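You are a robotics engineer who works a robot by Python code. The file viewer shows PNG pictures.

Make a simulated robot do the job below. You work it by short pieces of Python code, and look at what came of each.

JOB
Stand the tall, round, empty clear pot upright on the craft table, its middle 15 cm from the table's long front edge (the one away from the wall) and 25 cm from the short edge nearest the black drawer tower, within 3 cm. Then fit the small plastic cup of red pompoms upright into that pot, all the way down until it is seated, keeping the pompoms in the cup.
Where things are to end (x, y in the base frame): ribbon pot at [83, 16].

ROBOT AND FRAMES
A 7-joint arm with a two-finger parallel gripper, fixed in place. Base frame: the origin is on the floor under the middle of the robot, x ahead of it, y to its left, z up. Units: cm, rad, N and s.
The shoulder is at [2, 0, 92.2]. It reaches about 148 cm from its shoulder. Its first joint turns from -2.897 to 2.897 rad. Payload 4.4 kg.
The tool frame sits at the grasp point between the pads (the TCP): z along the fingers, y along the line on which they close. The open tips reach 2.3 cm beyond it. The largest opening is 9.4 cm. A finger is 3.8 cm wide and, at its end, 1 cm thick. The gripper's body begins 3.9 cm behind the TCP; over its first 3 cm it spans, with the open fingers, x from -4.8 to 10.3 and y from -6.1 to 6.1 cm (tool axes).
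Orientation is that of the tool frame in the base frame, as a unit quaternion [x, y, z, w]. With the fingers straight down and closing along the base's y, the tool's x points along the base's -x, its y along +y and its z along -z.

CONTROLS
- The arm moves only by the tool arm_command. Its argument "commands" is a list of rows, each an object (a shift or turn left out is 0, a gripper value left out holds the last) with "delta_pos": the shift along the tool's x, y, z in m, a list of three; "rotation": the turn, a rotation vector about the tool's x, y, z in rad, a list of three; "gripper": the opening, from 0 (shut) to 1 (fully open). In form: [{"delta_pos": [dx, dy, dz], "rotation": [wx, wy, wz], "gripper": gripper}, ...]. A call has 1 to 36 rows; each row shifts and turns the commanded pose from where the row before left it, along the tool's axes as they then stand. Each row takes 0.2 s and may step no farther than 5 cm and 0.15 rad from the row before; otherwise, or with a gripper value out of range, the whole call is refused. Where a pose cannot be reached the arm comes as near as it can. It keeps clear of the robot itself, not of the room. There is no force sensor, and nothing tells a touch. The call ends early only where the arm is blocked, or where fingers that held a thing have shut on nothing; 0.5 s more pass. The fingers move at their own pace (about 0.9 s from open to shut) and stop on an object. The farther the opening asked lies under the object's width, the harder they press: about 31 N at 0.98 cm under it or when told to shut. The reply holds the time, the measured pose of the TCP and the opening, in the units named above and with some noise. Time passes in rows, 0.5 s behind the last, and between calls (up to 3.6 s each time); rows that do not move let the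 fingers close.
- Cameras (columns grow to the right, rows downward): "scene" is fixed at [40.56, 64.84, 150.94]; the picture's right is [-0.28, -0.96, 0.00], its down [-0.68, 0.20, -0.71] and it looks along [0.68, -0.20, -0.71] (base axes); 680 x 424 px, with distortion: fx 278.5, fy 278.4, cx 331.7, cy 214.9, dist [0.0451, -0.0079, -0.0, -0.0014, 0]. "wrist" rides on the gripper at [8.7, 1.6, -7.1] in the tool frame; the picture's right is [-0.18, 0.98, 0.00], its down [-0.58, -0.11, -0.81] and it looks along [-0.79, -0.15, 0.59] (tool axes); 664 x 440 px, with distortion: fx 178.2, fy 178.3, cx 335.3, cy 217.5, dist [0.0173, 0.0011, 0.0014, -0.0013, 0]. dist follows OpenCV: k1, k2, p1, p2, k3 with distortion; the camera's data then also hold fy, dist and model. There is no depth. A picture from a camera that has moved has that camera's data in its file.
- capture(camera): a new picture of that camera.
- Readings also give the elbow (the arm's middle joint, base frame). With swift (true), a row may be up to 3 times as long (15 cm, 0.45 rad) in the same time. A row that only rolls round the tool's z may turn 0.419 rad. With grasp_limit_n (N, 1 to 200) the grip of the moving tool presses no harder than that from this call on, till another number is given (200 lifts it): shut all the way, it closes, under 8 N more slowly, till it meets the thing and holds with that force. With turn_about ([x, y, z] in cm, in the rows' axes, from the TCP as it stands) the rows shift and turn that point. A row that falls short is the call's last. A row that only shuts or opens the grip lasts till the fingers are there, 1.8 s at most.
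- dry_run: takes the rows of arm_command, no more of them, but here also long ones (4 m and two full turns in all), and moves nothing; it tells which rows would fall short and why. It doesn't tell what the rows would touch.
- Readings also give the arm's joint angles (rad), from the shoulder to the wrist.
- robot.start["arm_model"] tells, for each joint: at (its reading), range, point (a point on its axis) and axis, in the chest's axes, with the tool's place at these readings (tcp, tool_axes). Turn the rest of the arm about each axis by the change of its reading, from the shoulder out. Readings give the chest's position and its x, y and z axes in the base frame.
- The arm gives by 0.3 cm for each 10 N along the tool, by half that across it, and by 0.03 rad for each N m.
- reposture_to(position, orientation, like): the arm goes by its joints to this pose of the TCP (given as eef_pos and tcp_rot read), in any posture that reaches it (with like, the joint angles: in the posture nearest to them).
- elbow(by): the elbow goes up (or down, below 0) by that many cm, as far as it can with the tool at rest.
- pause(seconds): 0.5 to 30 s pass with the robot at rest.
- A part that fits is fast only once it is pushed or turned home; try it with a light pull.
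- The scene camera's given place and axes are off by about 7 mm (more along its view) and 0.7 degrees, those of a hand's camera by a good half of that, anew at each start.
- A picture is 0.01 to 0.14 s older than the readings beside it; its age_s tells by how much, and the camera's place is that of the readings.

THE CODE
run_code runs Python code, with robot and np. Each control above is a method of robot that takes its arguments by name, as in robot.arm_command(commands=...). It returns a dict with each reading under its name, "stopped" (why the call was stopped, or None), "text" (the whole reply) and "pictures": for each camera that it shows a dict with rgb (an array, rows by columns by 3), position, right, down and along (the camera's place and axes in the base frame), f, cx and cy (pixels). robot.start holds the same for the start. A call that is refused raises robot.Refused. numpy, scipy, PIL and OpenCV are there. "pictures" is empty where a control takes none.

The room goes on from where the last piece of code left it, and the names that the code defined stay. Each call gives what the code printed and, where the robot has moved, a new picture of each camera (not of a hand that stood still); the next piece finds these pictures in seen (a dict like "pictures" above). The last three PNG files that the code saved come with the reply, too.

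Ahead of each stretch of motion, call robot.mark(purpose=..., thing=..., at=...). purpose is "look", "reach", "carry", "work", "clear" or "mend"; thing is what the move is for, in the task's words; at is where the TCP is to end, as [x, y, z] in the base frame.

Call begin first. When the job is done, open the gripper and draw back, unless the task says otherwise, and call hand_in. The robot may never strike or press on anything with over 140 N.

Request:
begin()

```text
The code runs in /workdir/runs/start0.
time_s: 0.0
eef_pos: [66.21, 1.13, 113.12]
tcp_rot: [0.0, 1.0, 0.0, -0.001]
grip_width: 9.38
joint angles: [-0.017, -0.086, 0.267, 1.922, 0.0, 1.038, 0.017]
elbow: [10.23, 0.07, 158.04]
chest position: [-0.09, -0.01, 92.25]
chest axes: [[1.0, 0.0, 0.0], [0.0, 1.0, 0.0], [0.0, 0.0, 1.0]]
at 0 s; pictures: scene, wrist
```

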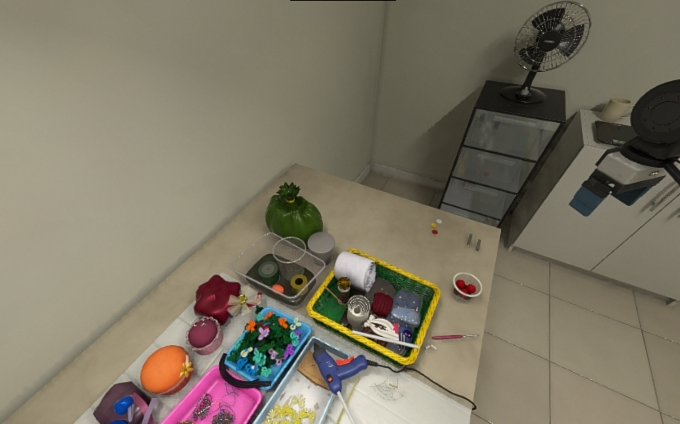

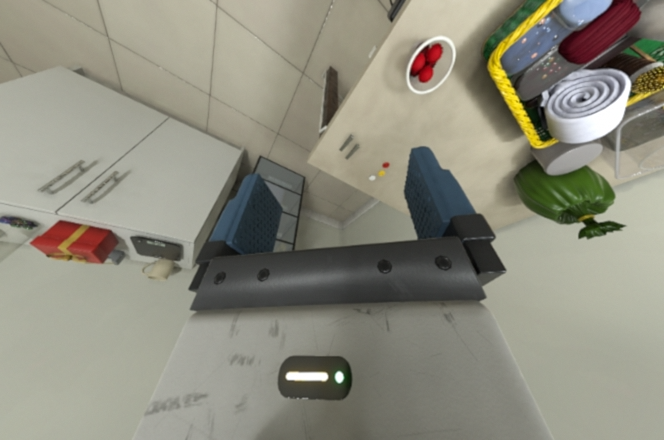

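```python
from PIL import Image
import cv2
S=robot.start
print(S.keys())
for k,v in S['pictures'].items():
    print(k,{a:(b if a!='rgb' else b.shape) for a,b in v.items()})
print(S['arm_model'])
print(S['text'])
sc=S['pictures']['scene']['rgb']
def crop(im,box,s,name):
    Image.fromarray(im).crop(box).resize((int((box[2]-box[0])*s),int((box[3]-box[1])*s)),Image.BICUBIC).save(name)
crop(sc,(220,160,380,320),6,'a.png')
crop(sc,(380,170,540,360),5,'b.png')
crop(S['pictures']['wrist']['rgb'],(380,0,664,260),4,'c.png')
```

```text
dict_keys(['stopped', 'text', 'time_s', 'eef_pos', 'tcp_rot', 'grip_width', 'joint angles', 'elbow', 'chest position', 'chest axes', 'pictures', 'arm_model'])
scene {'position': array([ 40.56,  64.84, 150.94]), 'right': array([-0.2788, -0.9604,  0.    ]), 'down': array([-0.678 ,  0.1968, -0.7082]), 'along': array([ 0.6801, -0.1974, -0.706 ]), 'f': 278.5, 'cx': 331.7, 'cy': 214.9, 'fy': 278.4, 'dist': array([ 0.0451, -0.0079, -0.    , -0.0014,  0.    ]), 'model': 'radial', 'age_s': 0.06, 'rgb': (424, 680, 3)}
wrist {'position': array([ 57.55,   2.75, 120.26]), 'right': array([0.1844, 0.9828, 0.    ]), 'down': array([ 0.5818, -0.1092,  0.806 ]), 'along': array([ 0.7922, -0.1486, -0.5919]), 'f': 178.2, 'cx': 335.3, 'cy': 217.5, 'fy': 178.3, 'dist': array([ 0.0173,  0.0011,  0.0014, -0.0013,  0.    ]), 'model': 'radial', 'age_s': 0.025, 'rgb': (440, 664, 3)}
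{'at': [-0.01798, -0.0857, 0.26651, 1.92231, -0.00017, 1.03812, 0.01798], 'range': [[-2.86234, 2.86234], [-1.46608, 2.05949], [-0.45379, 1.65806], [0.03491, 2.56563], [-2.86234, 2.86234], [-2.00713, 2.00713], [-3.00197, 3.00197]], 'point': [[2.0, 0.0, -22.19], [2.0, 0.0, 0.0], [-0.89, -0.05, 33.68], [10.0, 0.14, 66.04], [29.68, 0.5, 60.13], [66.24, 1.16, 38.59], [66.24, 1.16, 31.59]], 'axis': [[0.0, 0.0, -1.0], [-0.018, 0.9998, 0.0], [-0.018, 0.9998, 0.0], [-0.018, 0.9998, 0.0], [0.8615, 0.0155, -0.5075], [-0.0181, 0.9998, -0.0002], [0.0005, -0.0002, -1.0]], 'slides': [False, False, False, False, False, False, False], 'tcp': [66.25, 1.16, 20.89], 'tool_axes': [[-1.0, -0.0001, -0.0005], [-0.0001, 1.0, -0.0002], [0.0005, -0.0002, -1.0]]}
time_s: 0.0
eef_pos: [66.21, 1.13, 113.12]
tcp_rot: [0.0, 1.0, 0.0, -0.001]
grip_width: 9.38
joint angles: [-0.017, -0.086, 0.267, 1.922, 0.0, 1.038, 0.017]
elbow: [10.23, 0.07, 158.04]
chest position: [-0.09, -0.01, 92.25]
chest axes: [[1.0, 0.0, 0.0], [0.0, 1.0, 0.0], [0.0, 0.0, 1.0]]
at 0 s; pictures: a.png, b.png, c.png
```

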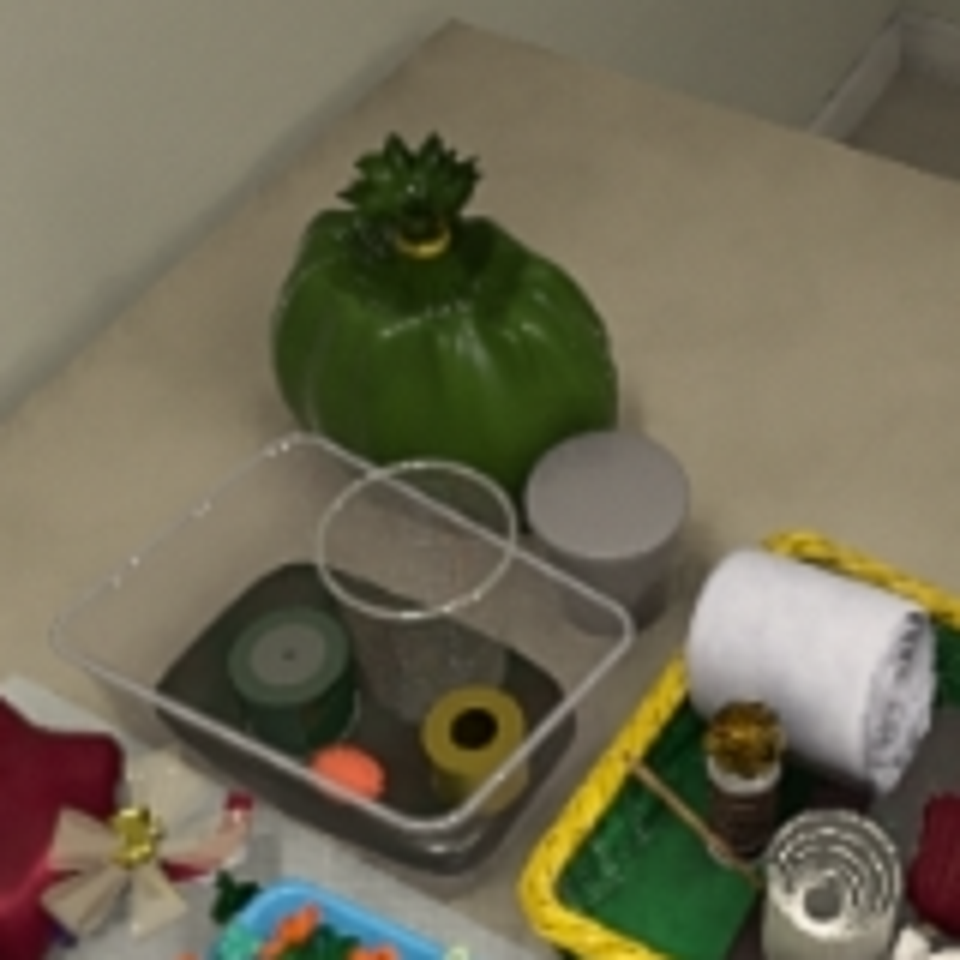

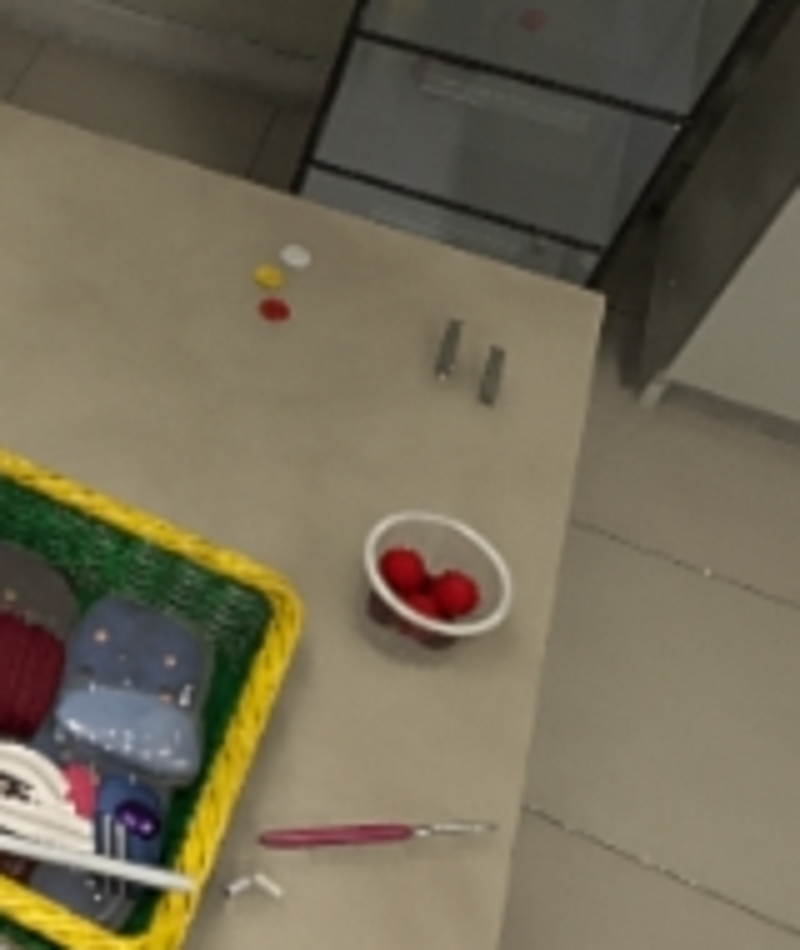

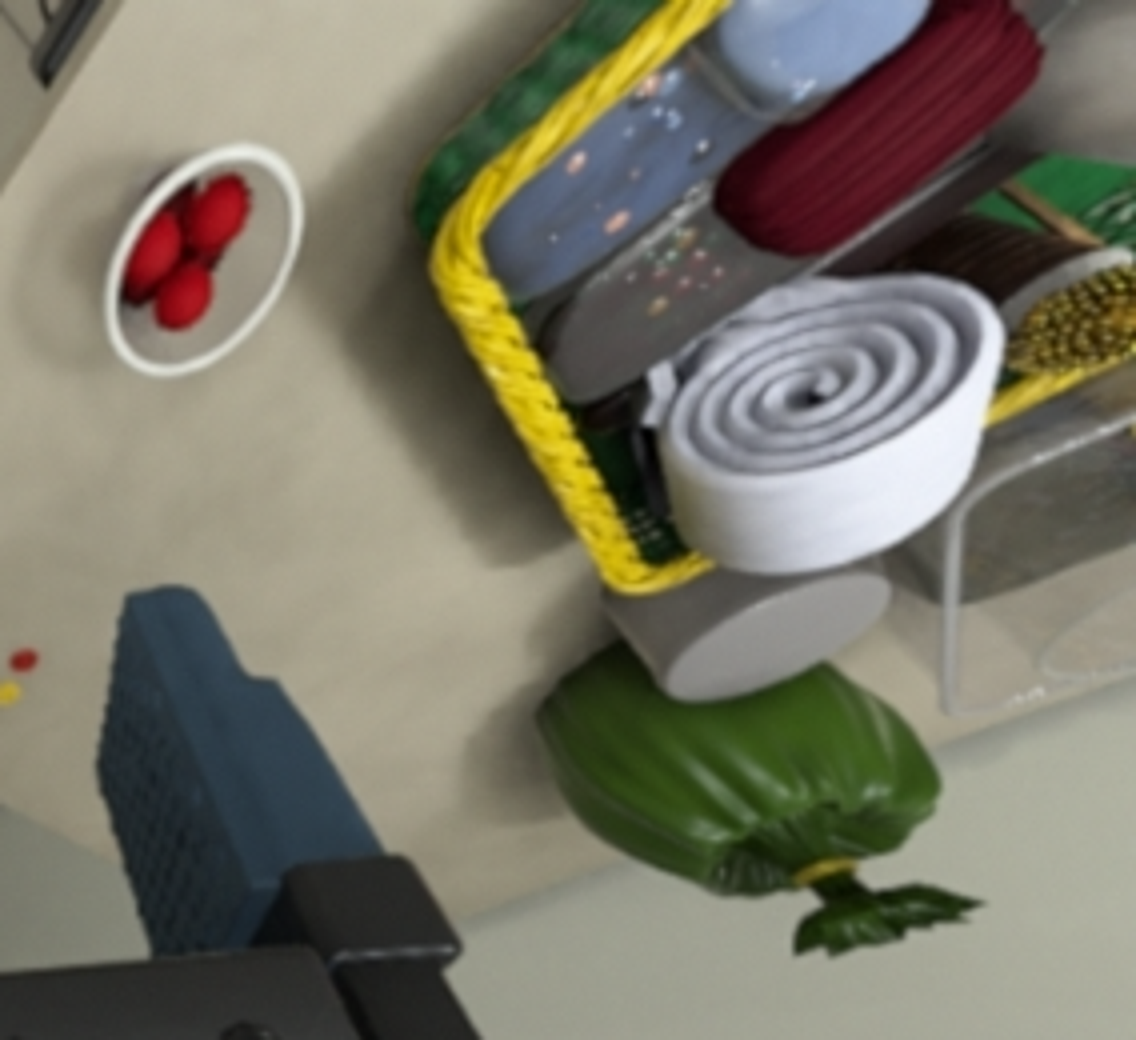

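```python
from scipy.spatial.transform import Rotation as Rot
from scipy.optimize import least_squares
def K(c): return np.array([[c['f'],0,c['cx']],[0,c['fy'],c['cy']],[0,0,1.]])
def RC(c): return np.array([c['right'],c['down'],c['along']],float)
def ray(c,uv):
    p=cv2.undistortPoints(np.array([[uv]],float),K(c),np.array(c['dist'],float))[0,0]
    d=RC(c).T@np.array([p[0],p[1],1]); return d/np.linalg.norm(d)
def onz(c,uv,z):
    d=ray(c,uv);o=np.array(c['position']); return o+d*(z-o[2])/d[2]
def proj(c,P):
    P=np.atleast_2d(np.array(P,float)); q=(P-c['position'])@RC(c).T
    return cv2.projectPoints(q.reshape(-1,1,3),np.zeros(3),np.zeros(3),K(c),np.array(c['dist'],float))[0][:,0]
def tri(obs):
    A=np.zeros((3,3));b=np.zeros(3)
    for c,uv in obs:
        d=ray(c,uv);M=np.eye(3)-np.outer(d,d);A+=M;b+=M@c['position']
    P=np.linalg.solve(A,b)
    return P.round(2),[(proj(c,P)[0]-uv).round(1) for c,uv in obs]
def avg(cam,n=8):
    L=[robot.capture(camera=cam)['pictures'][cam] for i in range(n)]
    c=dict(L[-1]); c['rgb']=np.mean([l['rgb'] for l in L],0).round().astype(np.uint8)
    for k in ['position','right','down','along']: c[k]=np.mean([l[k] for l in L],0)
    return c
s0=avg('scene');w0=avg('wrist')
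crop(s0['rgb'],(255,220,335,310),12,'a.png')
crop(w0['rgb'],(290,20,480,200),6,'b.png')
crop(s0['rgb'],(420,200,520,310),10,'c.png')
print(w0['position'],s0['position'])
```

```text
[ 57.55   2.75 120.26] [ 40.56  64.84 150.94]
at 0 s; pictures: a.png, b.png, c.png
```

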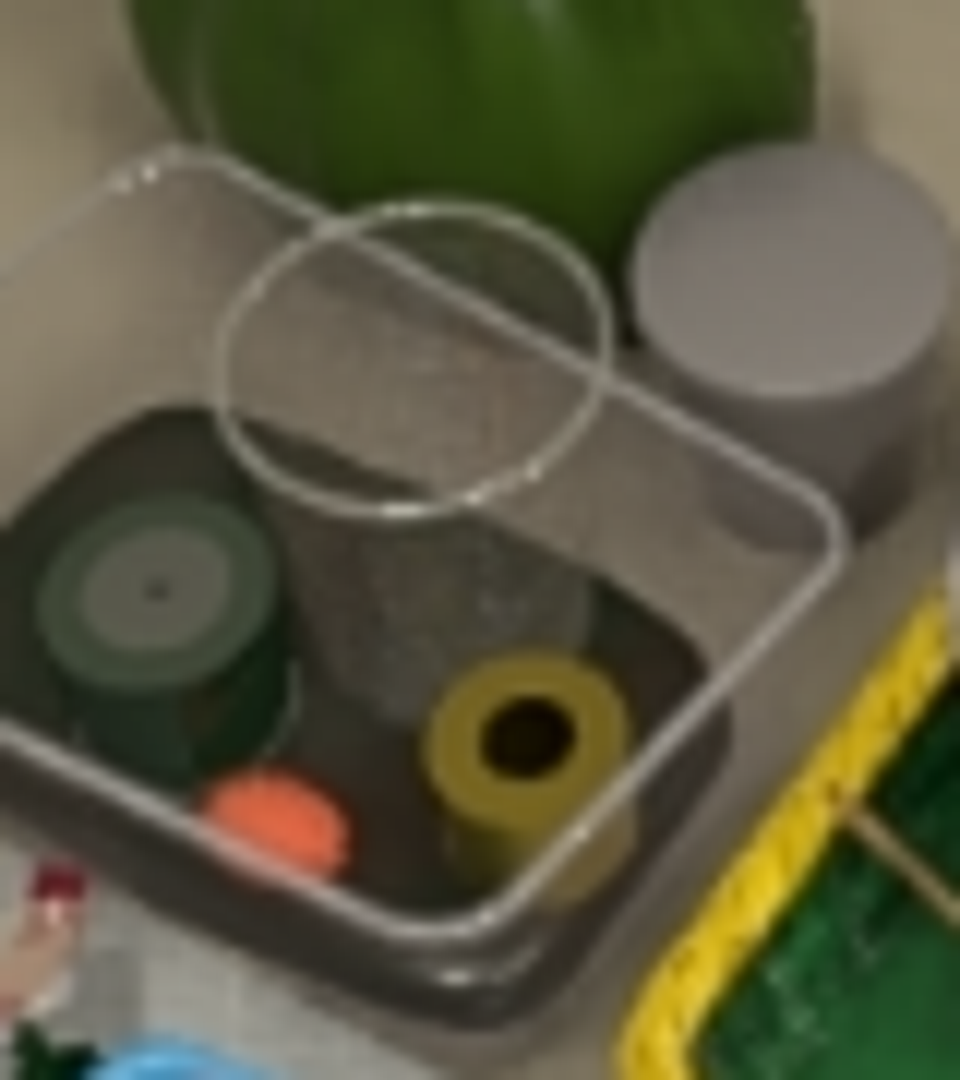

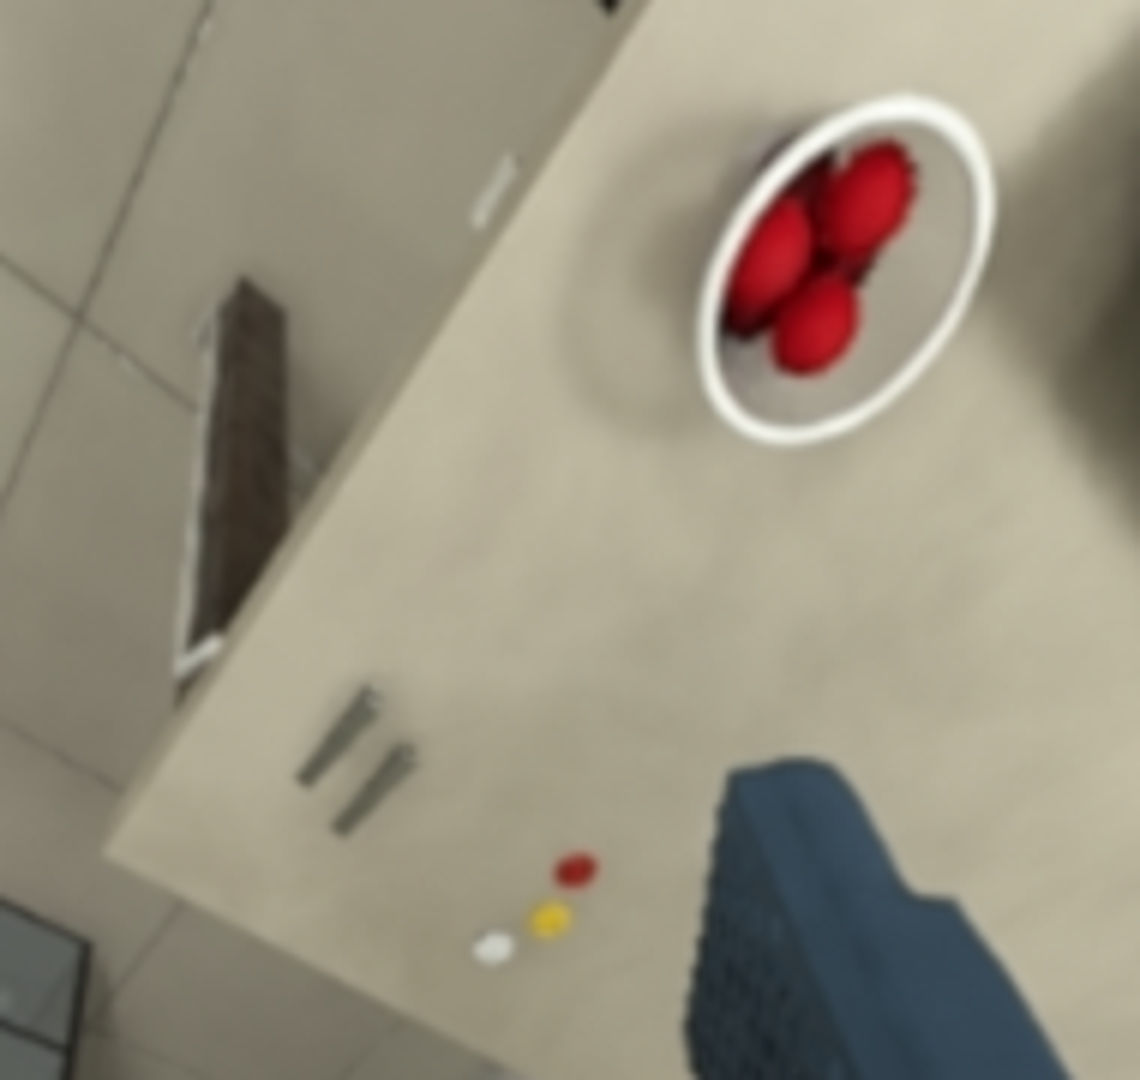

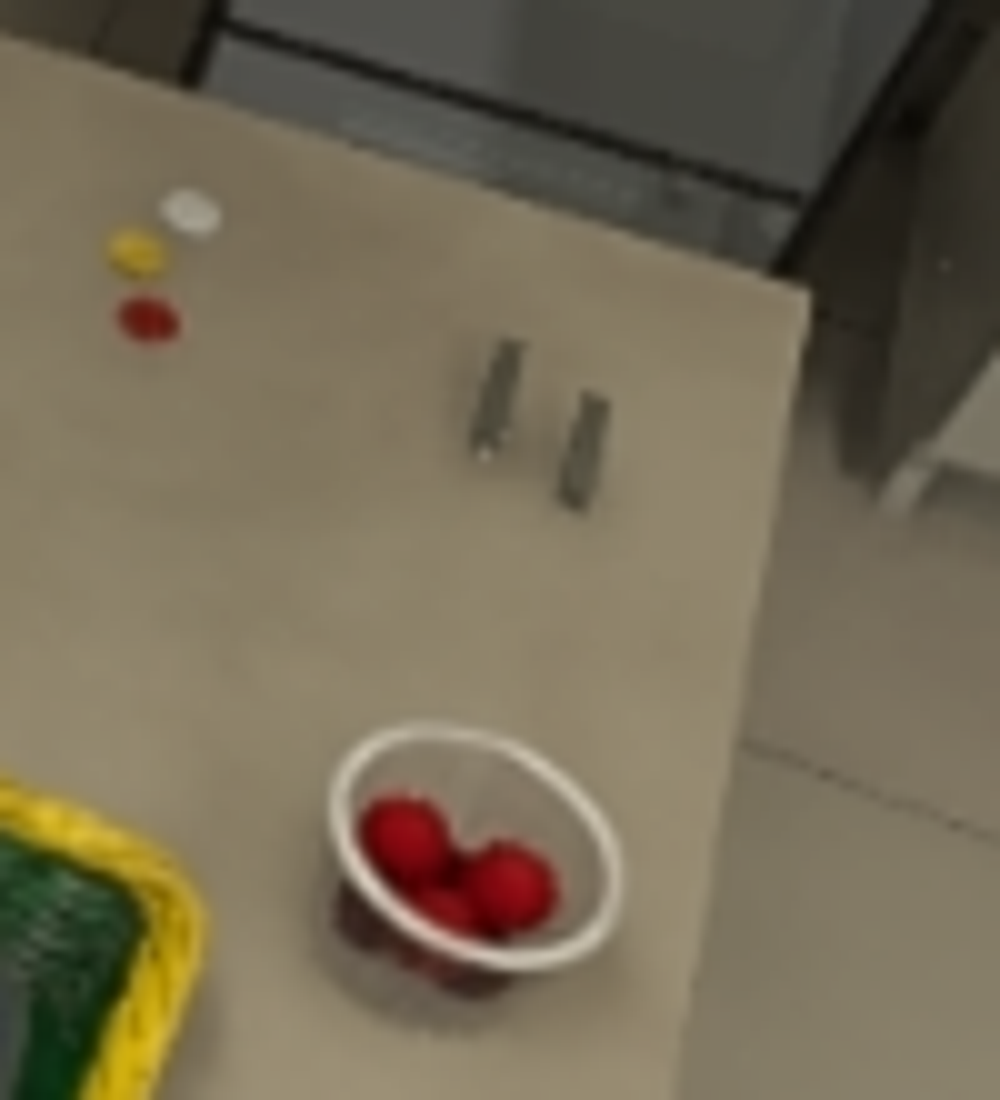

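```python
def U(box,s): return lambda x,y: np.array([box[0]+x/s-0.5,box[1]+y/s-0.5])
a=U((255,220),12);b=U((290,20),6);c=U((420,200),10);cw=U((380,0),4);a6=U((220,160),6)
pairs={'corner':(c(811,290),b(103,853)),'red':(c(149,320),b(576,871)),'yel':(c(137,254),b(551,919)),'wh':(c(191,213),b(493,948)),'clip1':(c(497,397),b(376,789)),'clip2':(c(584,452),b(339,737)),
'lid':(a(792,270),cw(779,632)),'pom':(c(405,838),b(868,198)),'tie':(a6(424,240),cw(826,875))}
for k,(p,q) in pairs.items(): print(k,tri([(s0,p),(w0,q)]))
def circfit(obs,x0,fix=None):
    def res(x):
        r=[]
        for c,pts in obs:
            for p in pts:
                P=onz(c,p,x[2]); r.append(np.hypot(P[0]-x[0],P[1]-x[1])-x[3])
        if fix is not None: r.append(100*(x[2]-fix))
        return r
    o=least_squares(res,x0); return o.x.round(2),np.std(o.fun).round(3)
cupS=[c(*p) for p in [(430,730),(370,748),(338,805),(355,865),(420,932),(520,962),(585,942),(615,880),(590,815),(520,757)]]
cupW=[b(*p) for p in [(905,106),(820,138),(745,215),(707,320),(728,405),(790,436),(870,408),(950,320),(987,210),(965,135)]]
print('cup',circfit([(s0,cupS),(w0,cupW)],[70,15,80,4]))
potS=[a(*p) for p in [(420,208),(330,230),(255,290),(219,375),(245,455),(320,502),(395,513),(475,498),(535,470),(595,400),(608,330),(575,262),(500,217)]]
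potW=[cw(*p) for p in [(1043,662),(1065,675),(1100,674),(1130,668),(1060,635),(1100,610),(1130,597)]]
print('pot',circfit([(s0,potS),(w0,potW)],[90,60,90,4]))
for z in (84,86,88,90,92): print(circfit([(s0,potS)],[90,60,90,4],z))
crop(w0['rgb'],(594,90,664,200),10,'a.png')
```

```text
corner (array([ 88.17, -11.42,  76.65]), [array([0.4, 1.4]), array([0.3, 1.8])])
red (array([93.74, 11.28, 76.2 ]), [array([0.2, 1.2]), array([-0. ,  1.5])])
yel (array([96.59, 10.1 , 76.28]), [array([0.2, 1.3]), array([-0. ,  1.6])])
wh (array([97.95,  7.09, 76.26]), [array([0.2, 1.2]), array([-0. ,  1.4])])
clip1 (array([87.07,  2.01, 76.59]), [array([0.4, 1.2]), array([0.1, 1.6])])
clip2 (array([84.19,  0.7 , 76.6 ]), [array([0.4, 1.2]), array([0.2, 1.6])])
lid (array([94.06, 52.85, 83.81]), [array([0.2, 1.7]), array([-0.7,  2.4])])
pom (array([70.  , 17.8 , 80.53]), [array([3.3, 5.1]), array([ 0.1, 11.7])])
tie (array([107.03,  59.14,  92.4 ]), [array([-0. ,  0.3]), array([-0.1,  0.4])])
cup (array([70.21, 16.72, 81.7 ,  3.6 ]), np.float64(0.211))
pot (array([90.37, 62.78, 89.01,  4.37]), np.float64(0.221))
(array([94.59, 62.59, 84.  ,  4.85]), np.float64(0.029))
(array([92.97, 62.65, 86.  ,  4.71]), np.float64(0.028))
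(array([91.36, 62.72, 88.  ,  4.56]), np.float64(0.027))
(array([89.75, 62.79, 90.  ,  4.42]), np.float64(0.026))
(array([88.13, 62.86, 92.  ,  4.27]), np.float64(0.025))
at 0 s; pictures: a.png
```

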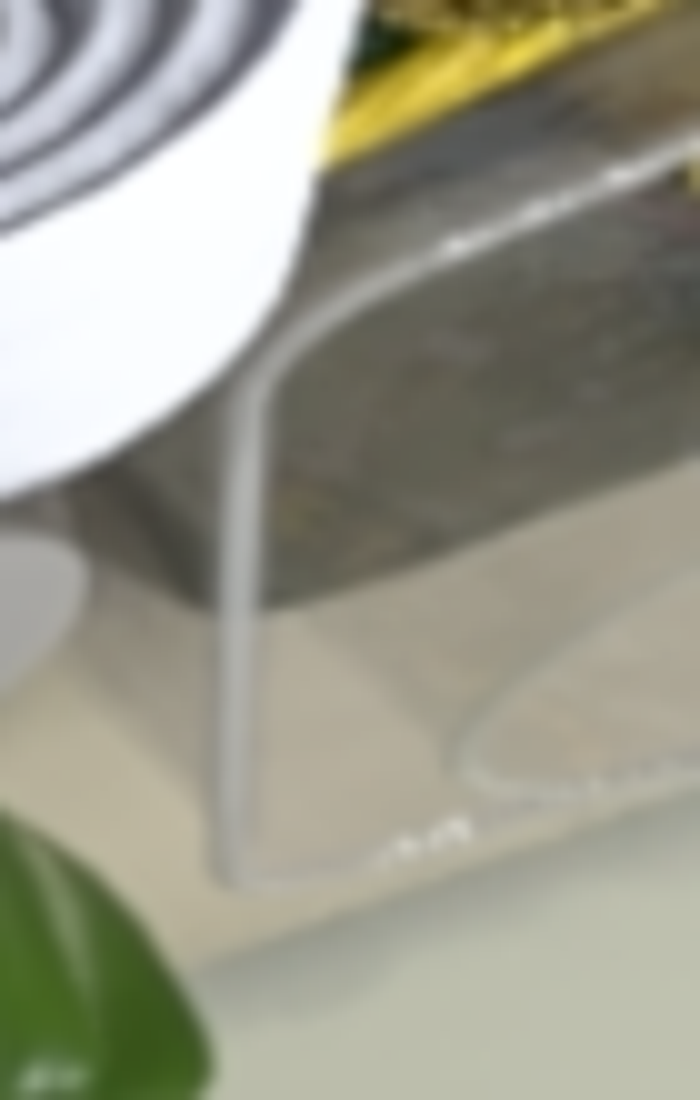

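```python
b5=U((380,170),5)
C0=onz(s0,c(811,290),76.2);F=onz(s0,b5(497,945),76.2);B=onz(s0,a6(453,18),76.2)
u=(F-C0)/np.linalg.norm(F-C0);v=(B-C0)/np.linalg.norm(B-C0)
print(C0,F,B,u@v,C0+25*u+15*v)
cur={'p':np.array(S['eef_pos'],float),'R':Rot.from_quat(S['tcp_rot'])}
R0=Rot.from_quat([0,1,0,0])
def mkrows(poses,p=None,R=None):
    p=cur['p'] if p is None else p;R=cur['R'] if R is None else R
    rows=[]
    for q,Q,g in poses:
        r={'delta_pos':(R.inv().apply(np.array(q)-p)/100).tolist(),'rotation':(R.inv()*Q).as_rotvec().tolist()}
        if g is not None: r['gripper']=float(g)
        rows.append(r);p=np.array(q,float);R=Q
    return rows
def path(ctrl,Q,n,g=None):
    # Bezier through control points with eased timing
    pts=np.array([cur['p']]+[np.array(x,float) for x in ctrl])
    from math import comb
    m=len(pts)-1;t=np.linspace(0,1,400)
    cv=sum(comb(m,i)*((1-t)**(m-i)*t**i)[:,None]*pts[i] for i in range(m+1))
    L=np.r_[0,np.cumsum(np.linalg.norm(np.diff(cv,axis=0),axis=1))]+t*1e-9
    w=np.minimum(1,np.minimum(np.arange(n)+.7,n-np.arange(n)-.5)/max(1,n*.28));s=np.cumsum(w)/w.sum()
    dv=(cur['R'].inv()*Q).as_rotvec()
    return [(np.array([np.interp(k*L[-1],L,cv[:,j]) for j in range(3)]),cur['R']*Rot.from_rotvec(dv*k),g) for k in s]
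def go(poses,**kw):
    r=robot.arm_command(commands=mkrows(poses),**kw)
    if r['stopped'] is None: cur['p']=np.array(poses[-1][0],float);cur['R']=poses[-1][1]
    else: cur['p']=np.array(r['eef_pos'],float);cur['R']=Rot.from_quat(r['tcp_rot'])
    print(r['stopped'],r['time_s'],r['eef_pos'],r['tcp_rot'],r['grip_width'],r['joint angles']);return r
P=path([(82,42,113),(89,57.5,100)],R0,20,0.4)
print(max(np.linalg.norm(r['delta_pos']) for r in mkrows(P)))
print(robot.dry_run(commands=mkrows(P))['text'])
crop(s0['rgb'],(560,120,680,230),9,'a.png')
crop(w0['rgb'],(180,130,520,320),4,'b.png')
```

```text
[ 89.07836021 -12.21339825  76.2       ] [54.08712012 22.9636505  76.2       ] [150.63409809  50.72903275  76.2       ] 0.013785400780560907 [81.9353758  16.23509599 76.2       ]
0.043188856154939795
every row is in reach
at 0 s; pictures: scene, wrist, a.png, b.png
```

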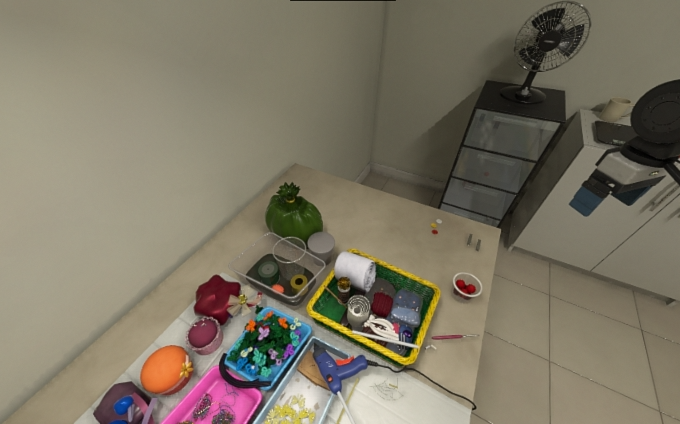

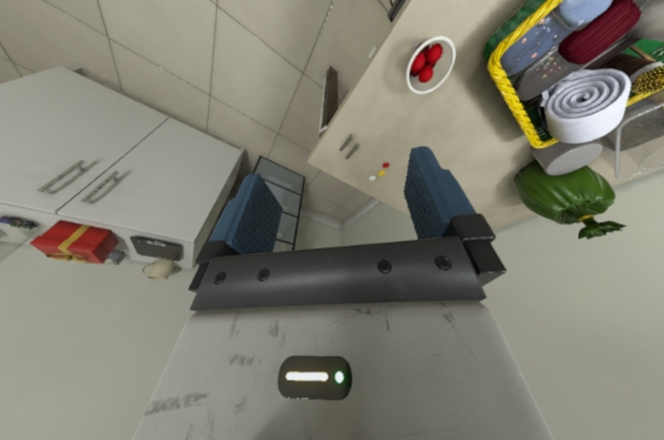

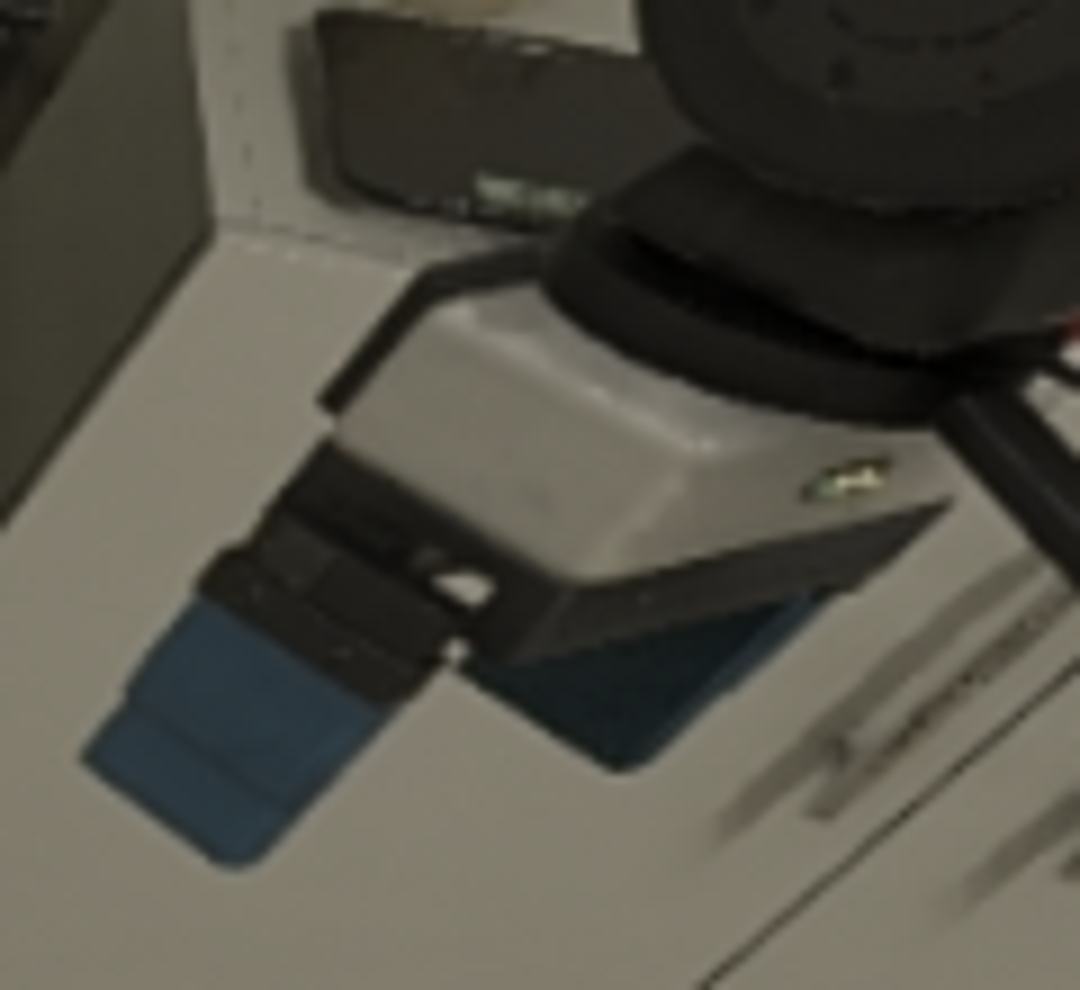

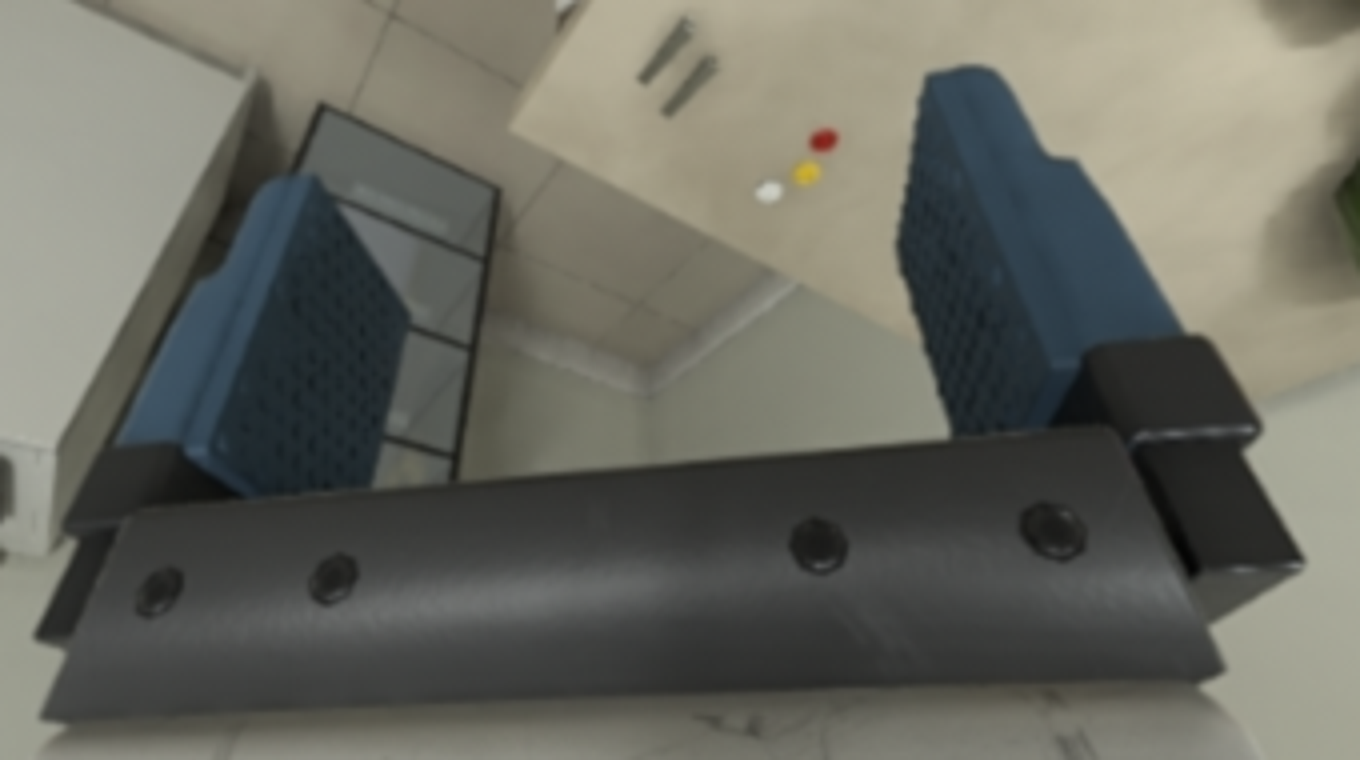

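```python
robot.mark(purpose='reach',thing='tall clear pot',at=[90.4,58.5,88])
r=go(path([(82,44,113),(89.5,58,99)],R0,20,0.4))
w1=avg('wrist');s1=avg('scene')
crop(w1['rgb'],(240,0,520,220),4.5,'a.png')
crop(s1['rgb'],(240,160,370,310),8,'b.png')
```

```text
None 4.5 [89.49, 58.0, 99.15] [0.0, 1.0, -0.001, -0.001] 3.76 [-0.585, 0.593, 0.218, 1.216, -0.002, 1.114, 0.586]
at 4 s; pictures: scene, wrist, a.png, b.png
```

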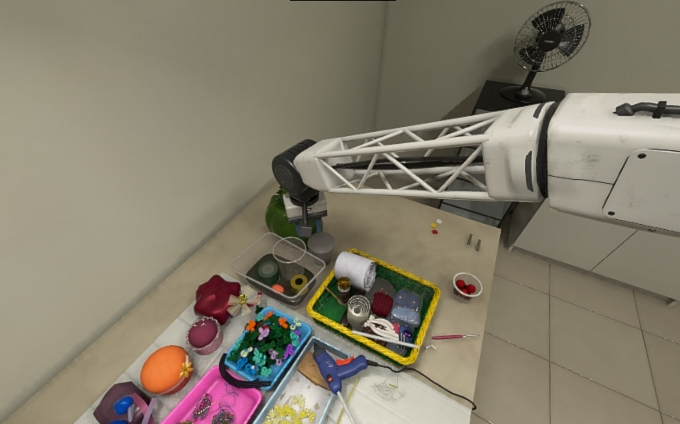

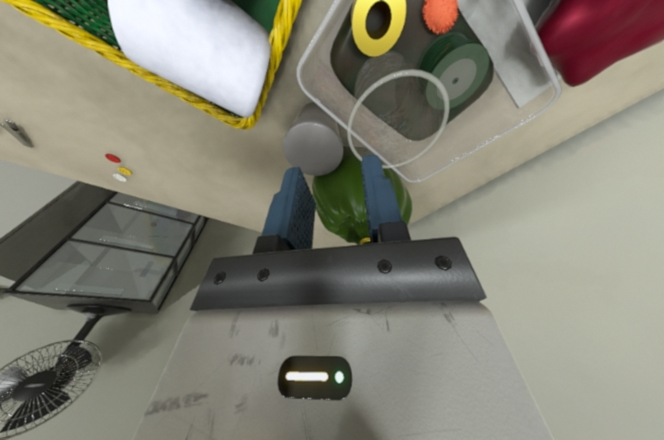

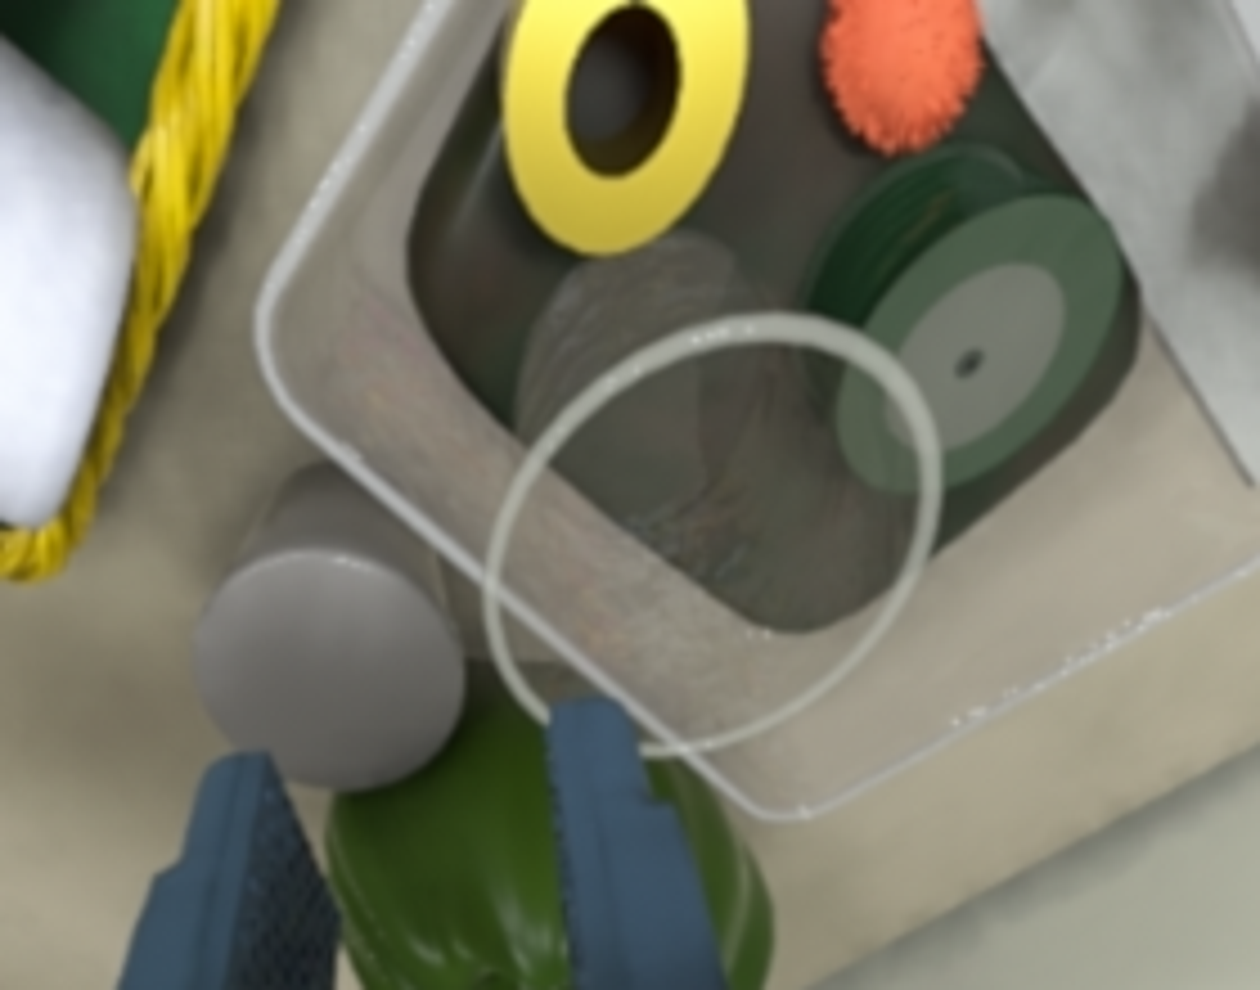

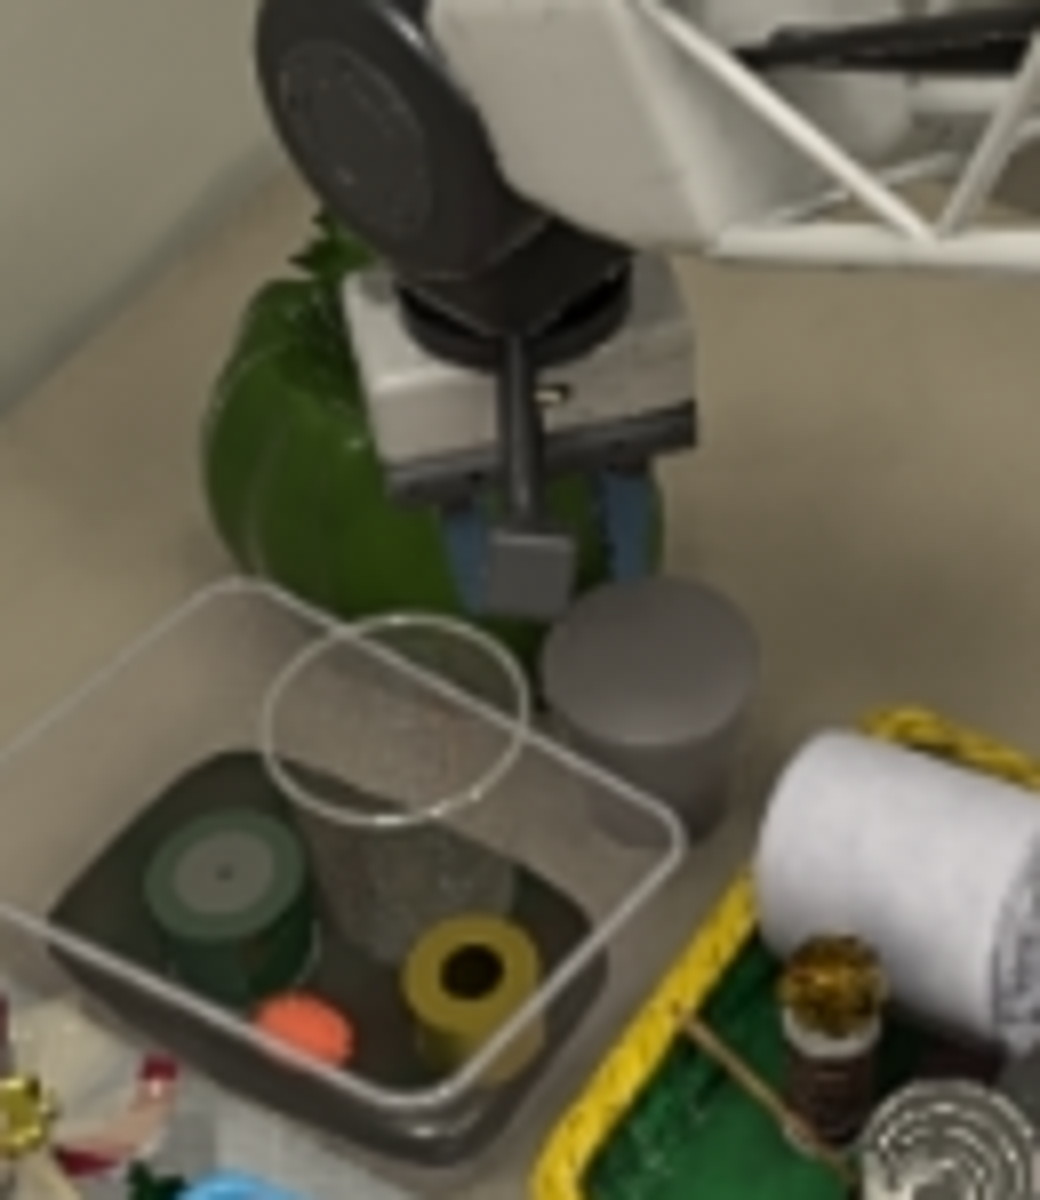

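```python
crop(w1['rgb'],(0,100,160,200),7,'a.png')
crop(w1['rgb'],(335,40,465,180),8,'b.png')
crop(w1['rgb'],(240,140,430,270),7,'c.png')
print(w1['position'],w1['along'],w1['right'])
```

```text
[ 80.81  59.45 106.22] [ 0.7939 -0.1496 -0.5894] [ 0.1836  0.983  -0.002 ]
at 4 s; pictures: a.png, b.png, c.png
```

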